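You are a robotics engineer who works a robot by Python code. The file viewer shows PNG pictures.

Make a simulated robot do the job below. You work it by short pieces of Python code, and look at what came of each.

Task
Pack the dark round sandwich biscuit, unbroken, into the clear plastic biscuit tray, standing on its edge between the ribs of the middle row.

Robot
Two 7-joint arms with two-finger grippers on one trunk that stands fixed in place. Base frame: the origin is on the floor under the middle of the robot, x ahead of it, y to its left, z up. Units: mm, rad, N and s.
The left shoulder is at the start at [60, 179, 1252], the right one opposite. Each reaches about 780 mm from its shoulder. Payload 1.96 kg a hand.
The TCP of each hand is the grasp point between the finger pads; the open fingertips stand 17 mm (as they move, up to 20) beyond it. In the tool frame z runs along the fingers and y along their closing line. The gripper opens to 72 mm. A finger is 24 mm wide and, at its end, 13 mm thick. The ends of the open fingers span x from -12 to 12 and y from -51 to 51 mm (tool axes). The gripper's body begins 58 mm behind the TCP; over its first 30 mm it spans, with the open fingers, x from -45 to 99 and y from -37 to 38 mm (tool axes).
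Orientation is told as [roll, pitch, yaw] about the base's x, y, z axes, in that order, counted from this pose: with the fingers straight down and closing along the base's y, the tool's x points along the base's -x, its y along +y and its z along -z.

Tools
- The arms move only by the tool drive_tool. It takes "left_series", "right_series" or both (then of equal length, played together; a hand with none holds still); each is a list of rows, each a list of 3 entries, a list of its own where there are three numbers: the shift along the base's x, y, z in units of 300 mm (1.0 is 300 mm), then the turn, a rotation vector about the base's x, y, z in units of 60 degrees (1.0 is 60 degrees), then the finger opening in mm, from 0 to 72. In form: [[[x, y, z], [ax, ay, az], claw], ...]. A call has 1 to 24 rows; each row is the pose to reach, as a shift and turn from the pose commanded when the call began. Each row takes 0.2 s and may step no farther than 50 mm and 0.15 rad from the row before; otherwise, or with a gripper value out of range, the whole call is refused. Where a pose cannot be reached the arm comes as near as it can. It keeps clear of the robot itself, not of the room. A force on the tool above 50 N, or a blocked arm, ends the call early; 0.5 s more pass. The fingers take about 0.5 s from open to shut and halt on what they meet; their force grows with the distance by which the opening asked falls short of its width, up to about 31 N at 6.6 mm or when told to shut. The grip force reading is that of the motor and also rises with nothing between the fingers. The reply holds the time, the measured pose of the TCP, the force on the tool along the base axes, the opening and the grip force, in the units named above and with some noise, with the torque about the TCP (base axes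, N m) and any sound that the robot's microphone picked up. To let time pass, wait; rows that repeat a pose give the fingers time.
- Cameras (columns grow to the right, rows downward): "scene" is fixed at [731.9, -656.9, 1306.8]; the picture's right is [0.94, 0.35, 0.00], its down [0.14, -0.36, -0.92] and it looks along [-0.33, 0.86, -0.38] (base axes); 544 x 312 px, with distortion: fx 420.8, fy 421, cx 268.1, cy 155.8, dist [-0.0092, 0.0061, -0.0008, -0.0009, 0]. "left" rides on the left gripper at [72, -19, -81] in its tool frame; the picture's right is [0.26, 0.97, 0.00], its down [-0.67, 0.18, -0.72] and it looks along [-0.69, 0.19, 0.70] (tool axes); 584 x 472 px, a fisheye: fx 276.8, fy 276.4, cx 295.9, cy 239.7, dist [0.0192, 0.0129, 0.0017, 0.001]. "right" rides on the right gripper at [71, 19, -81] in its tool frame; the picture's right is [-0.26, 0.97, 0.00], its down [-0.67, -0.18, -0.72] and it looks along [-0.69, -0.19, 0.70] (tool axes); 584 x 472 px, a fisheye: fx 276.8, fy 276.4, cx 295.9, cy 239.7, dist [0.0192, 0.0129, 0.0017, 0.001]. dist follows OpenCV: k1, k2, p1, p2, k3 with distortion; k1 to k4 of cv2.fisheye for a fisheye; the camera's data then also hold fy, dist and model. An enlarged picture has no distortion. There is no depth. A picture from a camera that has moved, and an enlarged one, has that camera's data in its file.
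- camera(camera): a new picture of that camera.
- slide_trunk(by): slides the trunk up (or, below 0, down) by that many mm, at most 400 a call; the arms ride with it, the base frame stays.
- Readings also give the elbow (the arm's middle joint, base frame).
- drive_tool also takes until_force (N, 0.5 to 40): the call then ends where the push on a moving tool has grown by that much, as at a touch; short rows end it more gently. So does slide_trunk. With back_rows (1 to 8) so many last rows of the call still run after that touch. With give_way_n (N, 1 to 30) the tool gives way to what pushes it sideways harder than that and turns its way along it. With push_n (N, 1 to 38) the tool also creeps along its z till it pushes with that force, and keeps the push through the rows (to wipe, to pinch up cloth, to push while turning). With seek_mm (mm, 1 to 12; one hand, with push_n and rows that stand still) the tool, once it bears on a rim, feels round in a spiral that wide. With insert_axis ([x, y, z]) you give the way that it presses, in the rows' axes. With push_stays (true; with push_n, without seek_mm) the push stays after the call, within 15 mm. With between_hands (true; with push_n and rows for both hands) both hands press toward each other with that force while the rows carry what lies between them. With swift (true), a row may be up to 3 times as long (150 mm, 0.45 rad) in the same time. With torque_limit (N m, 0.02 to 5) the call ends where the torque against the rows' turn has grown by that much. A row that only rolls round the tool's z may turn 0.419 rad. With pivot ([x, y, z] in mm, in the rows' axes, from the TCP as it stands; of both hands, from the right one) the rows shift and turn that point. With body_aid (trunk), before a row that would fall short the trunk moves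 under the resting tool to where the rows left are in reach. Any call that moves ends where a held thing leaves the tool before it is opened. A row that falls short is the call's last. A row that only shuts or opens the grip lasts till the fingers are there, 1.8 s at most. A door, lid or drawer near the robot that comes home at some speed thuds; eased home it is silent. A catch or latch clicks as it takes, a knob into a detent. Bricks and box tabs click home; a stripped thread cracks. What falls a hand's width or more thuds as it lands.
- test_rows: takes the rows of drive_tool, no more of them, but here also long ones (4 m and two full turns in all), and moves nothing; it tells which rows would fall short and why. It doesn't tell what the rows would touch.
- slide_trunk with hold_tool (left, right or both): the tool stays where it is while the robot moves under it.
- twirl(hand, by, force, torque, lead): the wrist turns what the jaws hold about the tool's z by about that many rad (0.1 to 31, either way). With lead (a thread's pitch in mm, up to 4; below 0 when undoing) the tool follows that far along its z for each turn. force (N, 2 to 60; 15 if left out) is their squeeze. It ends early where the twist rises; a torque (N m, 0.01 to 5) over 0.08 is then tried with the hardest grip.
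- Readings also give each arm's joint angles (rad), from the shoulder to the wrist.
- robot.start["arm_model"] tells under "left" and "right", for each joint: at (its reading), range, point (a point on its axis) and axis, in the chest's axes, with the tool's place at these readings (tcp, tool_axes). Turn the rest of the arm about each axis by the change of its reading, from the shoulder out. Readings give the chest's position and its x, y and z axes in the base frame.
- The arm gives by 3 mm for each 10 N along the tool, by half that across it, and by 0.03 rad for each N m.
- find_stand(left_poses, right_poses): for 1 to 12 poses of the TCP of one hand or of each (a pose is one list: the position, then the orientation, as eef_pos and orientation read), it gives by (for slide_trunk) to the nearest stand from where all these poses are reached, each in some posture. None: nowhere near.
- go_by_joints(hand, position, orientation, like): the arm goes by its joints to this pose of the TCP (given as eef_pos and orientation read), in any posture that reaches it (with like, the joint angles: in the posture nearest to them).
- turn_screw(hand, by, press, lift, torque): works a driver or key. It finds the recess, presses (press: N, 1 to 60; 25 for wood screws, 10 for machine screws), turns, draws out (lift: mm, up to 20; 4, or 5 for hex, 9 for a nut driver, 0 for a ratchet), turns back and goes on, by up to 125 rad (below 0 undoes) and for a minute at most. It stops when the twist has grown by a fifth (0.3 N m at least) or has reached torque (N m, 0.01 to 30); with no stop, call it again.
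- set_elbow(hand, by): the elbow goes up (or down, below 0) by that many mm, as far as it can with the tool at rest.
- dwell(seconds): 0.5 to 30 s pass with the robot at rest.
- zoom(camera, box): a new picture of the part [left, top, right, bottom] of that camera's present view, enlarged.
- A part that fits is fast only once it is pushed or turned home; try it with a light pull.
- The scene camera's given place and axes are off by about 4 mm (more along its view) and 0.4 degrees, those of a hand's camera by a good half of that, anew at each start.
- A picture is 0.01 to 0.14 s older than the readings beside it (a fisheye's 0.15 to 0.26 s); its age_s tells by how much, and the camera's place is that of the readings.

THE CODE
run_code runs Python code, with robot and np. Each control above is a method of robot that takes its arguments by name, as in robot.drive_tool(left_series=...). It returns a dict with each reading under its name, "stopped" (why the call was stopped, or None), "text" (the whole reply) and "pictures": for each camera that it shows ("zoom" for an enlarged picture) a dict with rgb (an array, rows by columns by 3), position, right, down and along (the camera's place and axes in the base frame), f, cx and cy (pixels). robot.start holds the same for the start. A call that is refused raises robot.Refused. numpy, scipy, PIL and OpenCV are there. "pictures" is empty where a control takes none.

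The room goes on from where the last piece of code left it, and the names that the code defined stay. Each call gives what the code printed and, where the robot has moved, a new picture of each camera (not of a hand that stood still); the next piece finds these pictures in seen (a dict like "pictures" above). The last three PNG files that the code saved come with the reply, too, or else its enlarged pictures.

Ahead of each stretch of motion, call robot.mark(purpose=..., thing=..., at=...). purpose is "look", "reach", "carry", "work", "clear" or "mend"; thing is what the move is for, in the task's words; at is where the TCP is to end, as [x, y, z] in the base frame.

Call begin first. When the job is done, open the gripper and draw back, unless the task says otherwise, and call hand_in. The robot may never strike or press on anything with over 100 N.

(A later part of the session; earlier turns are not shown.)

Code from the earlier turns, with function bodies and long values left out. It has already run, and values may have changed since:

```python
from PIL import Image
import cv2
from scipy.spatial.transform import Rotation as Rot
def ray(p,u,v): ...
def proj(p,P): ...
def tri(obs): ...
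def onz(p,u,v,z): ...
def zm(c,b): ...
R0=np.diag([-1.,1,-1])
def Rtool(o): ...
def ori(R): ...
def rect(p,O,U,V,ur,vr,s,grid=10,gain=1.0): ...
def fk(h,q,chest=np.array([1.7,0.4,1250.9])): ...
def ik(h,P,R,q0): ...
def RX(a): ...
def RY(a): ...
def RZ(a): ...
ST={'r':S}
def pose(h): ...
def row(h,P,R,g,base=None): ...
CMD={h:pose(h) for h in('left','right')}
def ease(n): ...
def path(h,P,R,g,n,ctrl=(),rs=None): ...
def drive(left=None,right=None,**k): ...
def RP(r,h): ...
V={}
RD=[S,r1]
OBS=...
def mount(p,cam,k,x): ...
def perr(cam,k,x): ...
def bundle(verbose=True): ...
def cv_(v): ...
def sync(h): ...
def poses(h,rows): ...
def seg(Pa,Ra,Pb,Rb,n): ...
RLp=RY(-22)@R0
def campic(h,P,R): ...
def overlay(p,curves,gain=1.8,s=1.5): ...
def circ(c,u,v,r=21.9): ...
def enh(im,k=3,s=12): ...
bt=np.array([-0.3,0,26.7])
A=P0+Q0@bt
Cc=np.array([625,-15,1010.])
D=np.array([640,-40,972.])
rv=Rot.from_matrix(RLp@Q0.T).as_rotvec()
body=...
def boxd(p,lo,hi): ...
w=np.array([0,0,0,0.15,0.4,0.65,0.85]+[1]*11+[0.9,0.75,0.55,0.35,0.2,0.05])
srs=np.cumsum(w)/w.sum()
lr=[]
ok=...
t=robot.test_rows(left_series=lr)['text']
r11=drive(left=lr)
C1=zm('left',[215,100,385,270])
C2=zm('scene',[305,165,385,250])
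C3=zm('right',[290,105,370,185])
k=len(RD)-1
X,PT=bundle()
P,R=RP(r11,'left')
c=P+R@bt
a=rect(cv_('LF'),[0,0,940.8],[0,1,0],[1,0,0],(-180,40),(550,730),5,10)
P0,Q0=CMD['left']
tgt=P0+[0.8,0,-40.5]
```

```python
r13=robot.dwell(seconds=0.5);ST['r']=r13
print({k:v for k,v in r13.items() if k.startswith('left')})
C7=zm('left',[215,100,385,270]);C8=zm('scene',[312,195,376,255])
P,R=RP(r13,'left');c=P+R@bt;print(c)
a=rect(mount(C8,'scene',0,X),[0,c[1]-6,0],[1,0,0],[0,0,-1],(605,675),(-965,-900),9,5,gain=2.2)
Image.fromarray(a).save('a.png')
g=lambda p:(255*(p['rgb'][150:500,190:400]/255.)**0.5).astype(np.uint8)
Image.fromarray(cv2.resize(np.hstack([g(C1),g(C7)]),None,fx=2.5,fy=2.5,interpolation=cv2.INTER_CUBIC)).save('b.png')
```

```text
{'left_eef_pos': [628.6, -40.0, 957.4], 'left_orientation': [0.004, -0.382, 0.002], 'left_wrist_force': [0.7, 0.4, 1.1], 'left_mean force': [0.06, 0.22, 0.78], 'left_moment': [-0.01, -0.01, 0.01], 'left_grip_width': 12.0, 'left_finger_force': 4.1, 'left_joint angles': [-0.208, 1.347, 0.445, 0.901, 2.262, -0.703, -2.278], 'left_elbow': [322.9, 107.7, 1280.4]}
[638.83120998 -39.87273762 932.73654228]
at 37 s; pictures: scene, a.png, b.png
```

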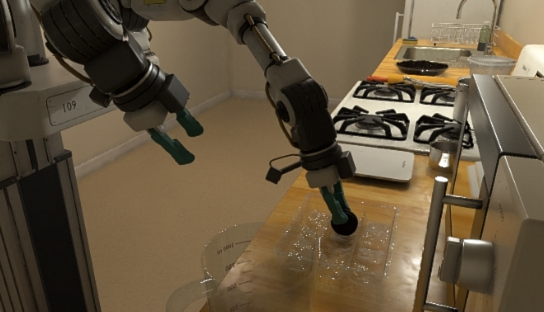

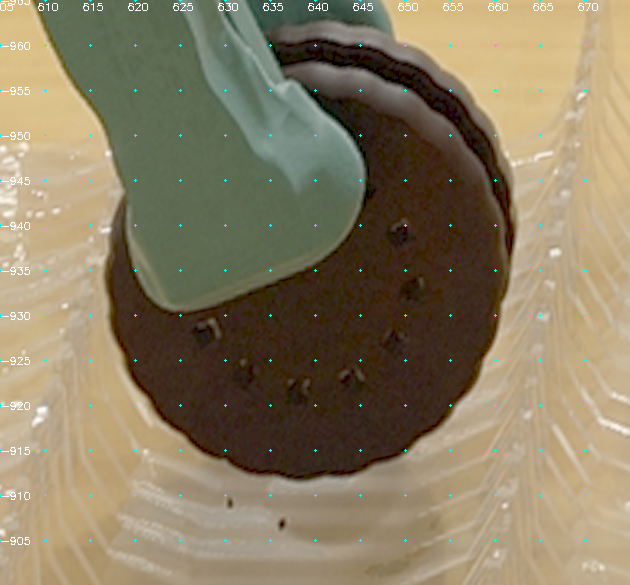

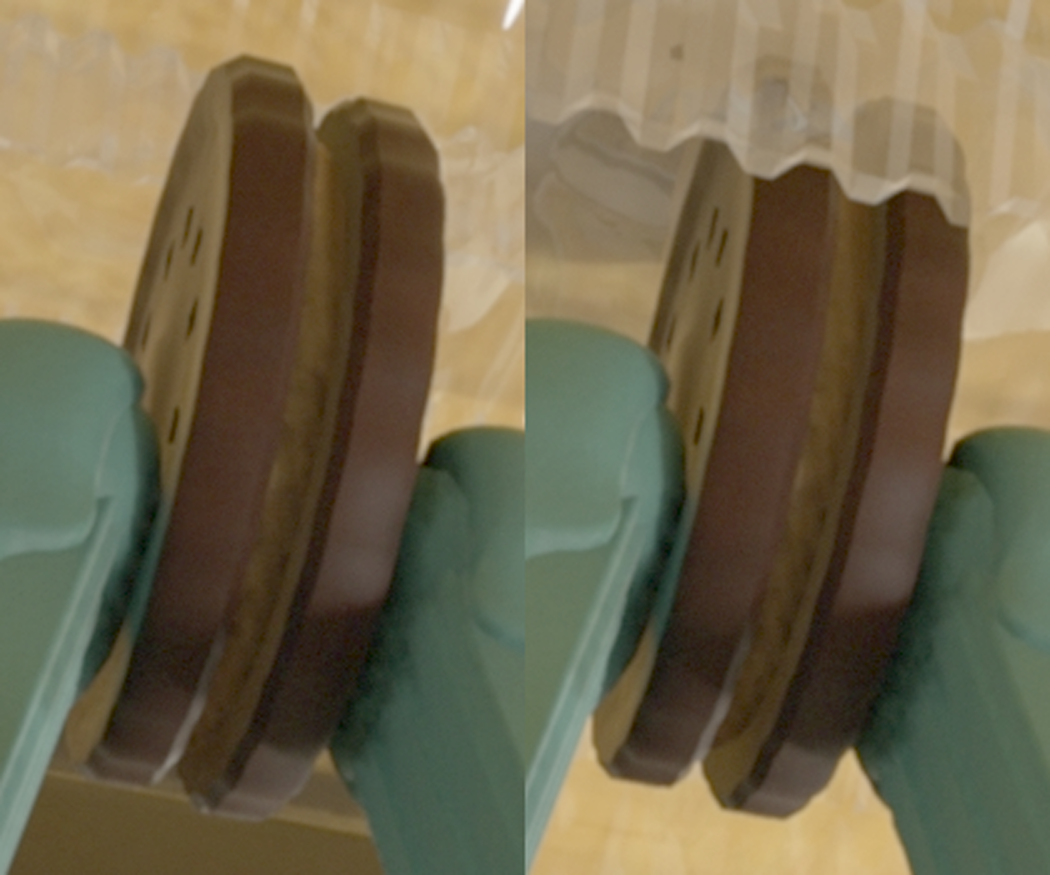

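```python
robot.mark(purpose='clear',thing='dark round sandwich biscuit',at=[560,10,1075])
r14=drive(left=[[[0,0,0],[0,0,0],26.0]]*3)
C9=zm('left',[215,100,385,270]);C10=zm('scene',[312,195,376,255])
```

```text
clock: 37.7
left_eef_pos: [628.2, -39.6, 957.3]
left_orientation: [0.002, -0.382, 0.004]
left_wrist_force: [0.3, 0.0, -0.1]
left_mean force: [0.14, -0.1, 0.1]
left_moment: [0.01, 0.01, -0.03]
left_grip_width: 25.6
left_finger_force: 0.0
left_joint angles: [-0.204, 1.344, 0.445, 0.908, 2.26, -0.698, -2.276]
left_elbow: [322.9, 107.7, 1280.4]
right_eef_pos: [439.0, -192.3, 1110.1]
right_orientation: [0.526, -0.348, 0.003]
right_wrist_force: [-0.1, -0.1, -0.8]
right_mean force: [0.17, -0.08, -0.22]
right_moment: [0.0, 0.01, -0.01]
right_grip_width: 34.6
right_finger_force: 0.1
right_joint angles: [0.607, 0.36, 0.309, 2.161, 0.853, 0.688, -1.112]
right_elbow: [169.1, -238.7, 1492.1]
left joints allow a turn about the tool's z of: [0.698, -5.411]
trunk travel left (down, up): [-797.0, 193.0]
chest position: [3.7, -1.7, 1251.4]
chest axes: [[1.0, 0.0, -0.0023], [0.0, 1.0, 0.0009], [0.0023, -0.0009, 1.0]]
at 38 s; pictures: scene, left, 114_zoom.png, 115_zoom.png
```

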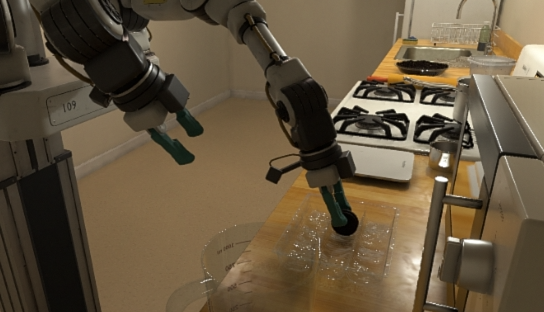

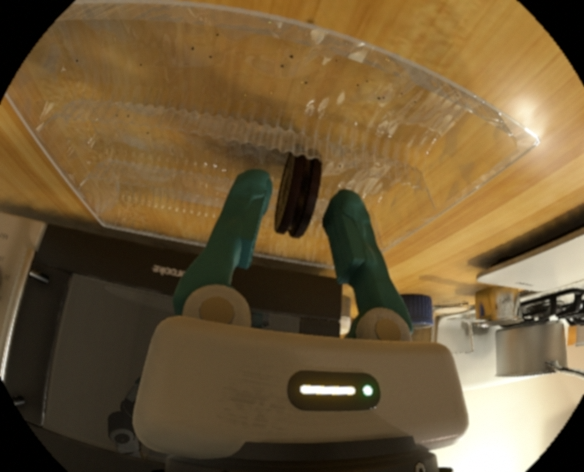

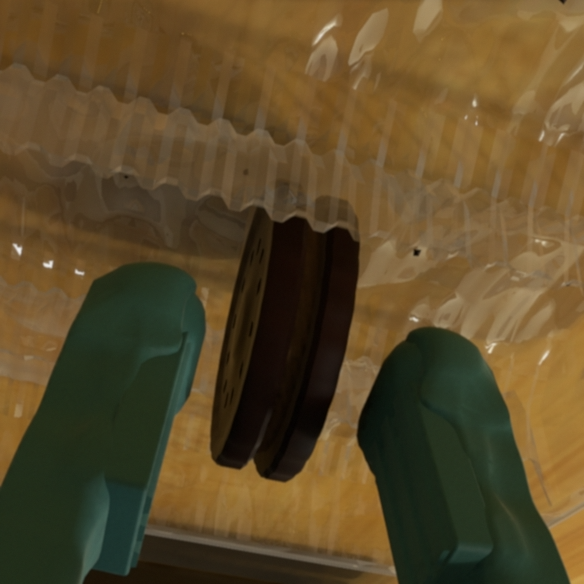

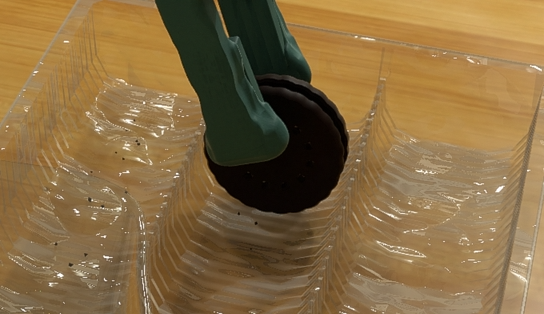

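```python
sync('left');P0,Q0=CMD['left']
lr=path('left',[560,10,1075],RY(-27)@R0,60,12,ctrl=[P0+[-12,0,45],P0+[-30,0,85]])
for i,q in enumerate(lr):q[2]=26.0 if i<2 else 60.0
t=robot.test_rows(left_series=lr)['text'];print(t);assert 'every row' in t
robot.mark(purpose='clear',thing='dark round sandwich biscuit',at=[560,10,1075])
r15=drive(left=lr)
r16=robot.dwell(seconds=1.0)
D1=zm('scene',[270,185,410,295]);D2=zm('right',[290,105,370,185]);D3=zm('scene',[322,205,372,250])
c=np.array([639.6,-40.5,933.7])
cs=[circ(c+[0,6,0],[1,0,0],[0,0,1]),circ(c-[0,6,0],[1,0,0],[0,0,1])]
Image.fromarray(overlay(mount(D1,'scene',0,X),[np.array([PT[n] for n in('NL','FL','FR','NR')])],gain=1.1)).save('a.png')
Image.fromarray(overlay(mount(D2,'right',k,X),cs,gain=1.5)).save('b.png')
Image.fromarray(overlay(mount(D3,'scene',0,X),cs,gain=1.5)).save('c.png')
```

```text
every row is in reach
clock: 40.5
left_eef_pos: [560.9, 11.3, 1075.5]
left_orientation: [-0.002, -0.47, 0.002]
left_wrist_force: [0.6, -0.3, -0.4]
left_moment: [-0.02, 0.02, 0.0]
left_grip_width: 59.7
left_finger_force: 0.1
left_joint angles: [-0.094, 0.721, 0.368, 1.663, 2.234, -0.492, -2.065]
left_elbow: [260.7, 146.8, 1436.6]
right_eef_pos: [439.0, -192.0, 1110.1]
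right_orientation: [0.526, -0.348, 0.003]
right_wrist_force: [0.5, 0.2, 0.2]
right_moment: [0.04, 0.03, -0.04]
right_grip_width: 34.6
right_finger_force: 0.1
right_joint angles: [0.606, 0.361, 0.309, 2.159, 0.853, 0.688, -1.11]
right_elbow: [170.7, -241.4, 1492.0]
left joints allow a turn about the tool's z of: [1.047, -5.411]
trunk travel left (down, up): [-797.0, 193.0]
chest position: [3.3, -1.5, 1251.4]
chest axes: [[1.0, 0.0, -0.002], [0.0, 1.0, 0.0007], [0.002, -0.0007, 1.0]]
at 42 s; pictures: scene, left, a.png, b.png, c.png
```

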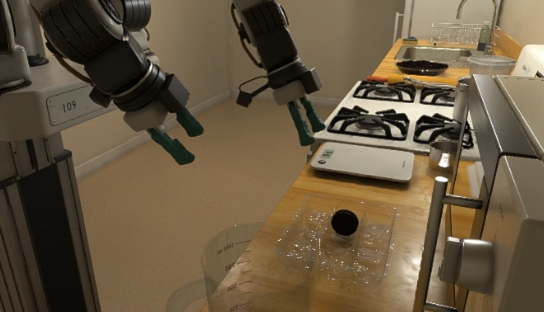

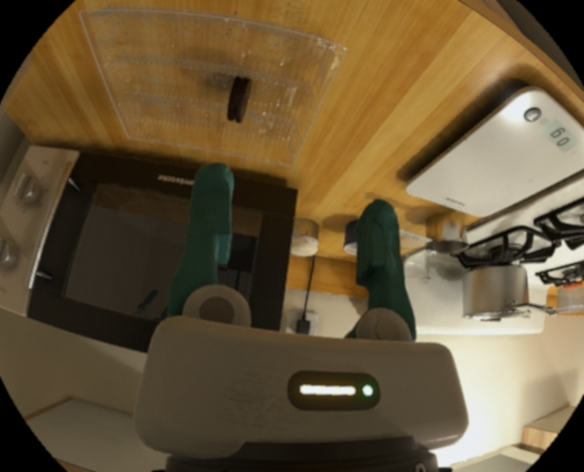

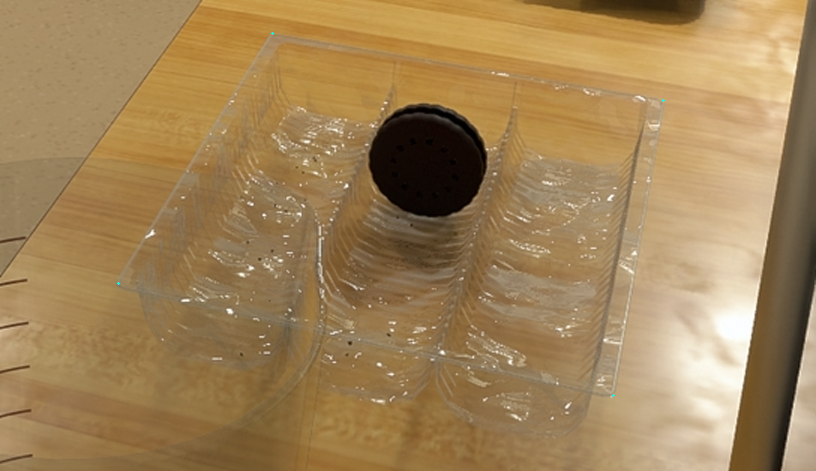

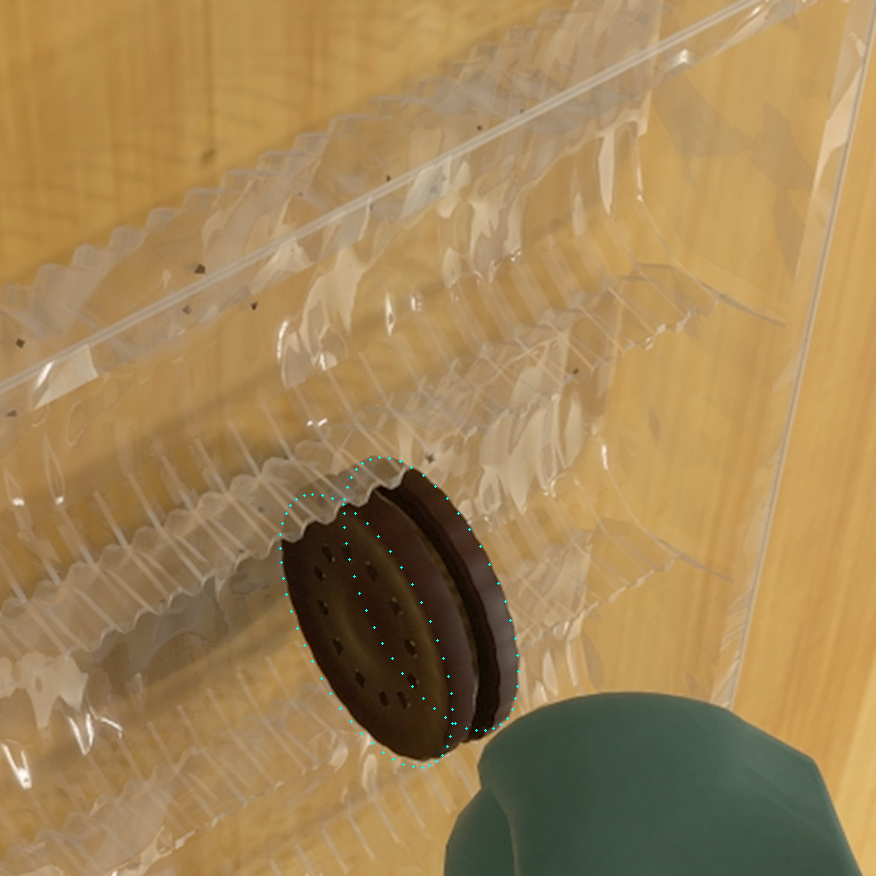

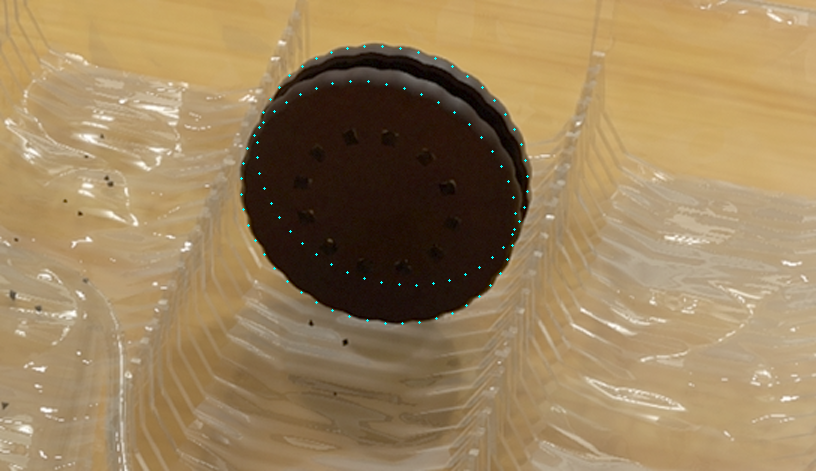

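Request:
hand_in()

```text
Handed in.
```

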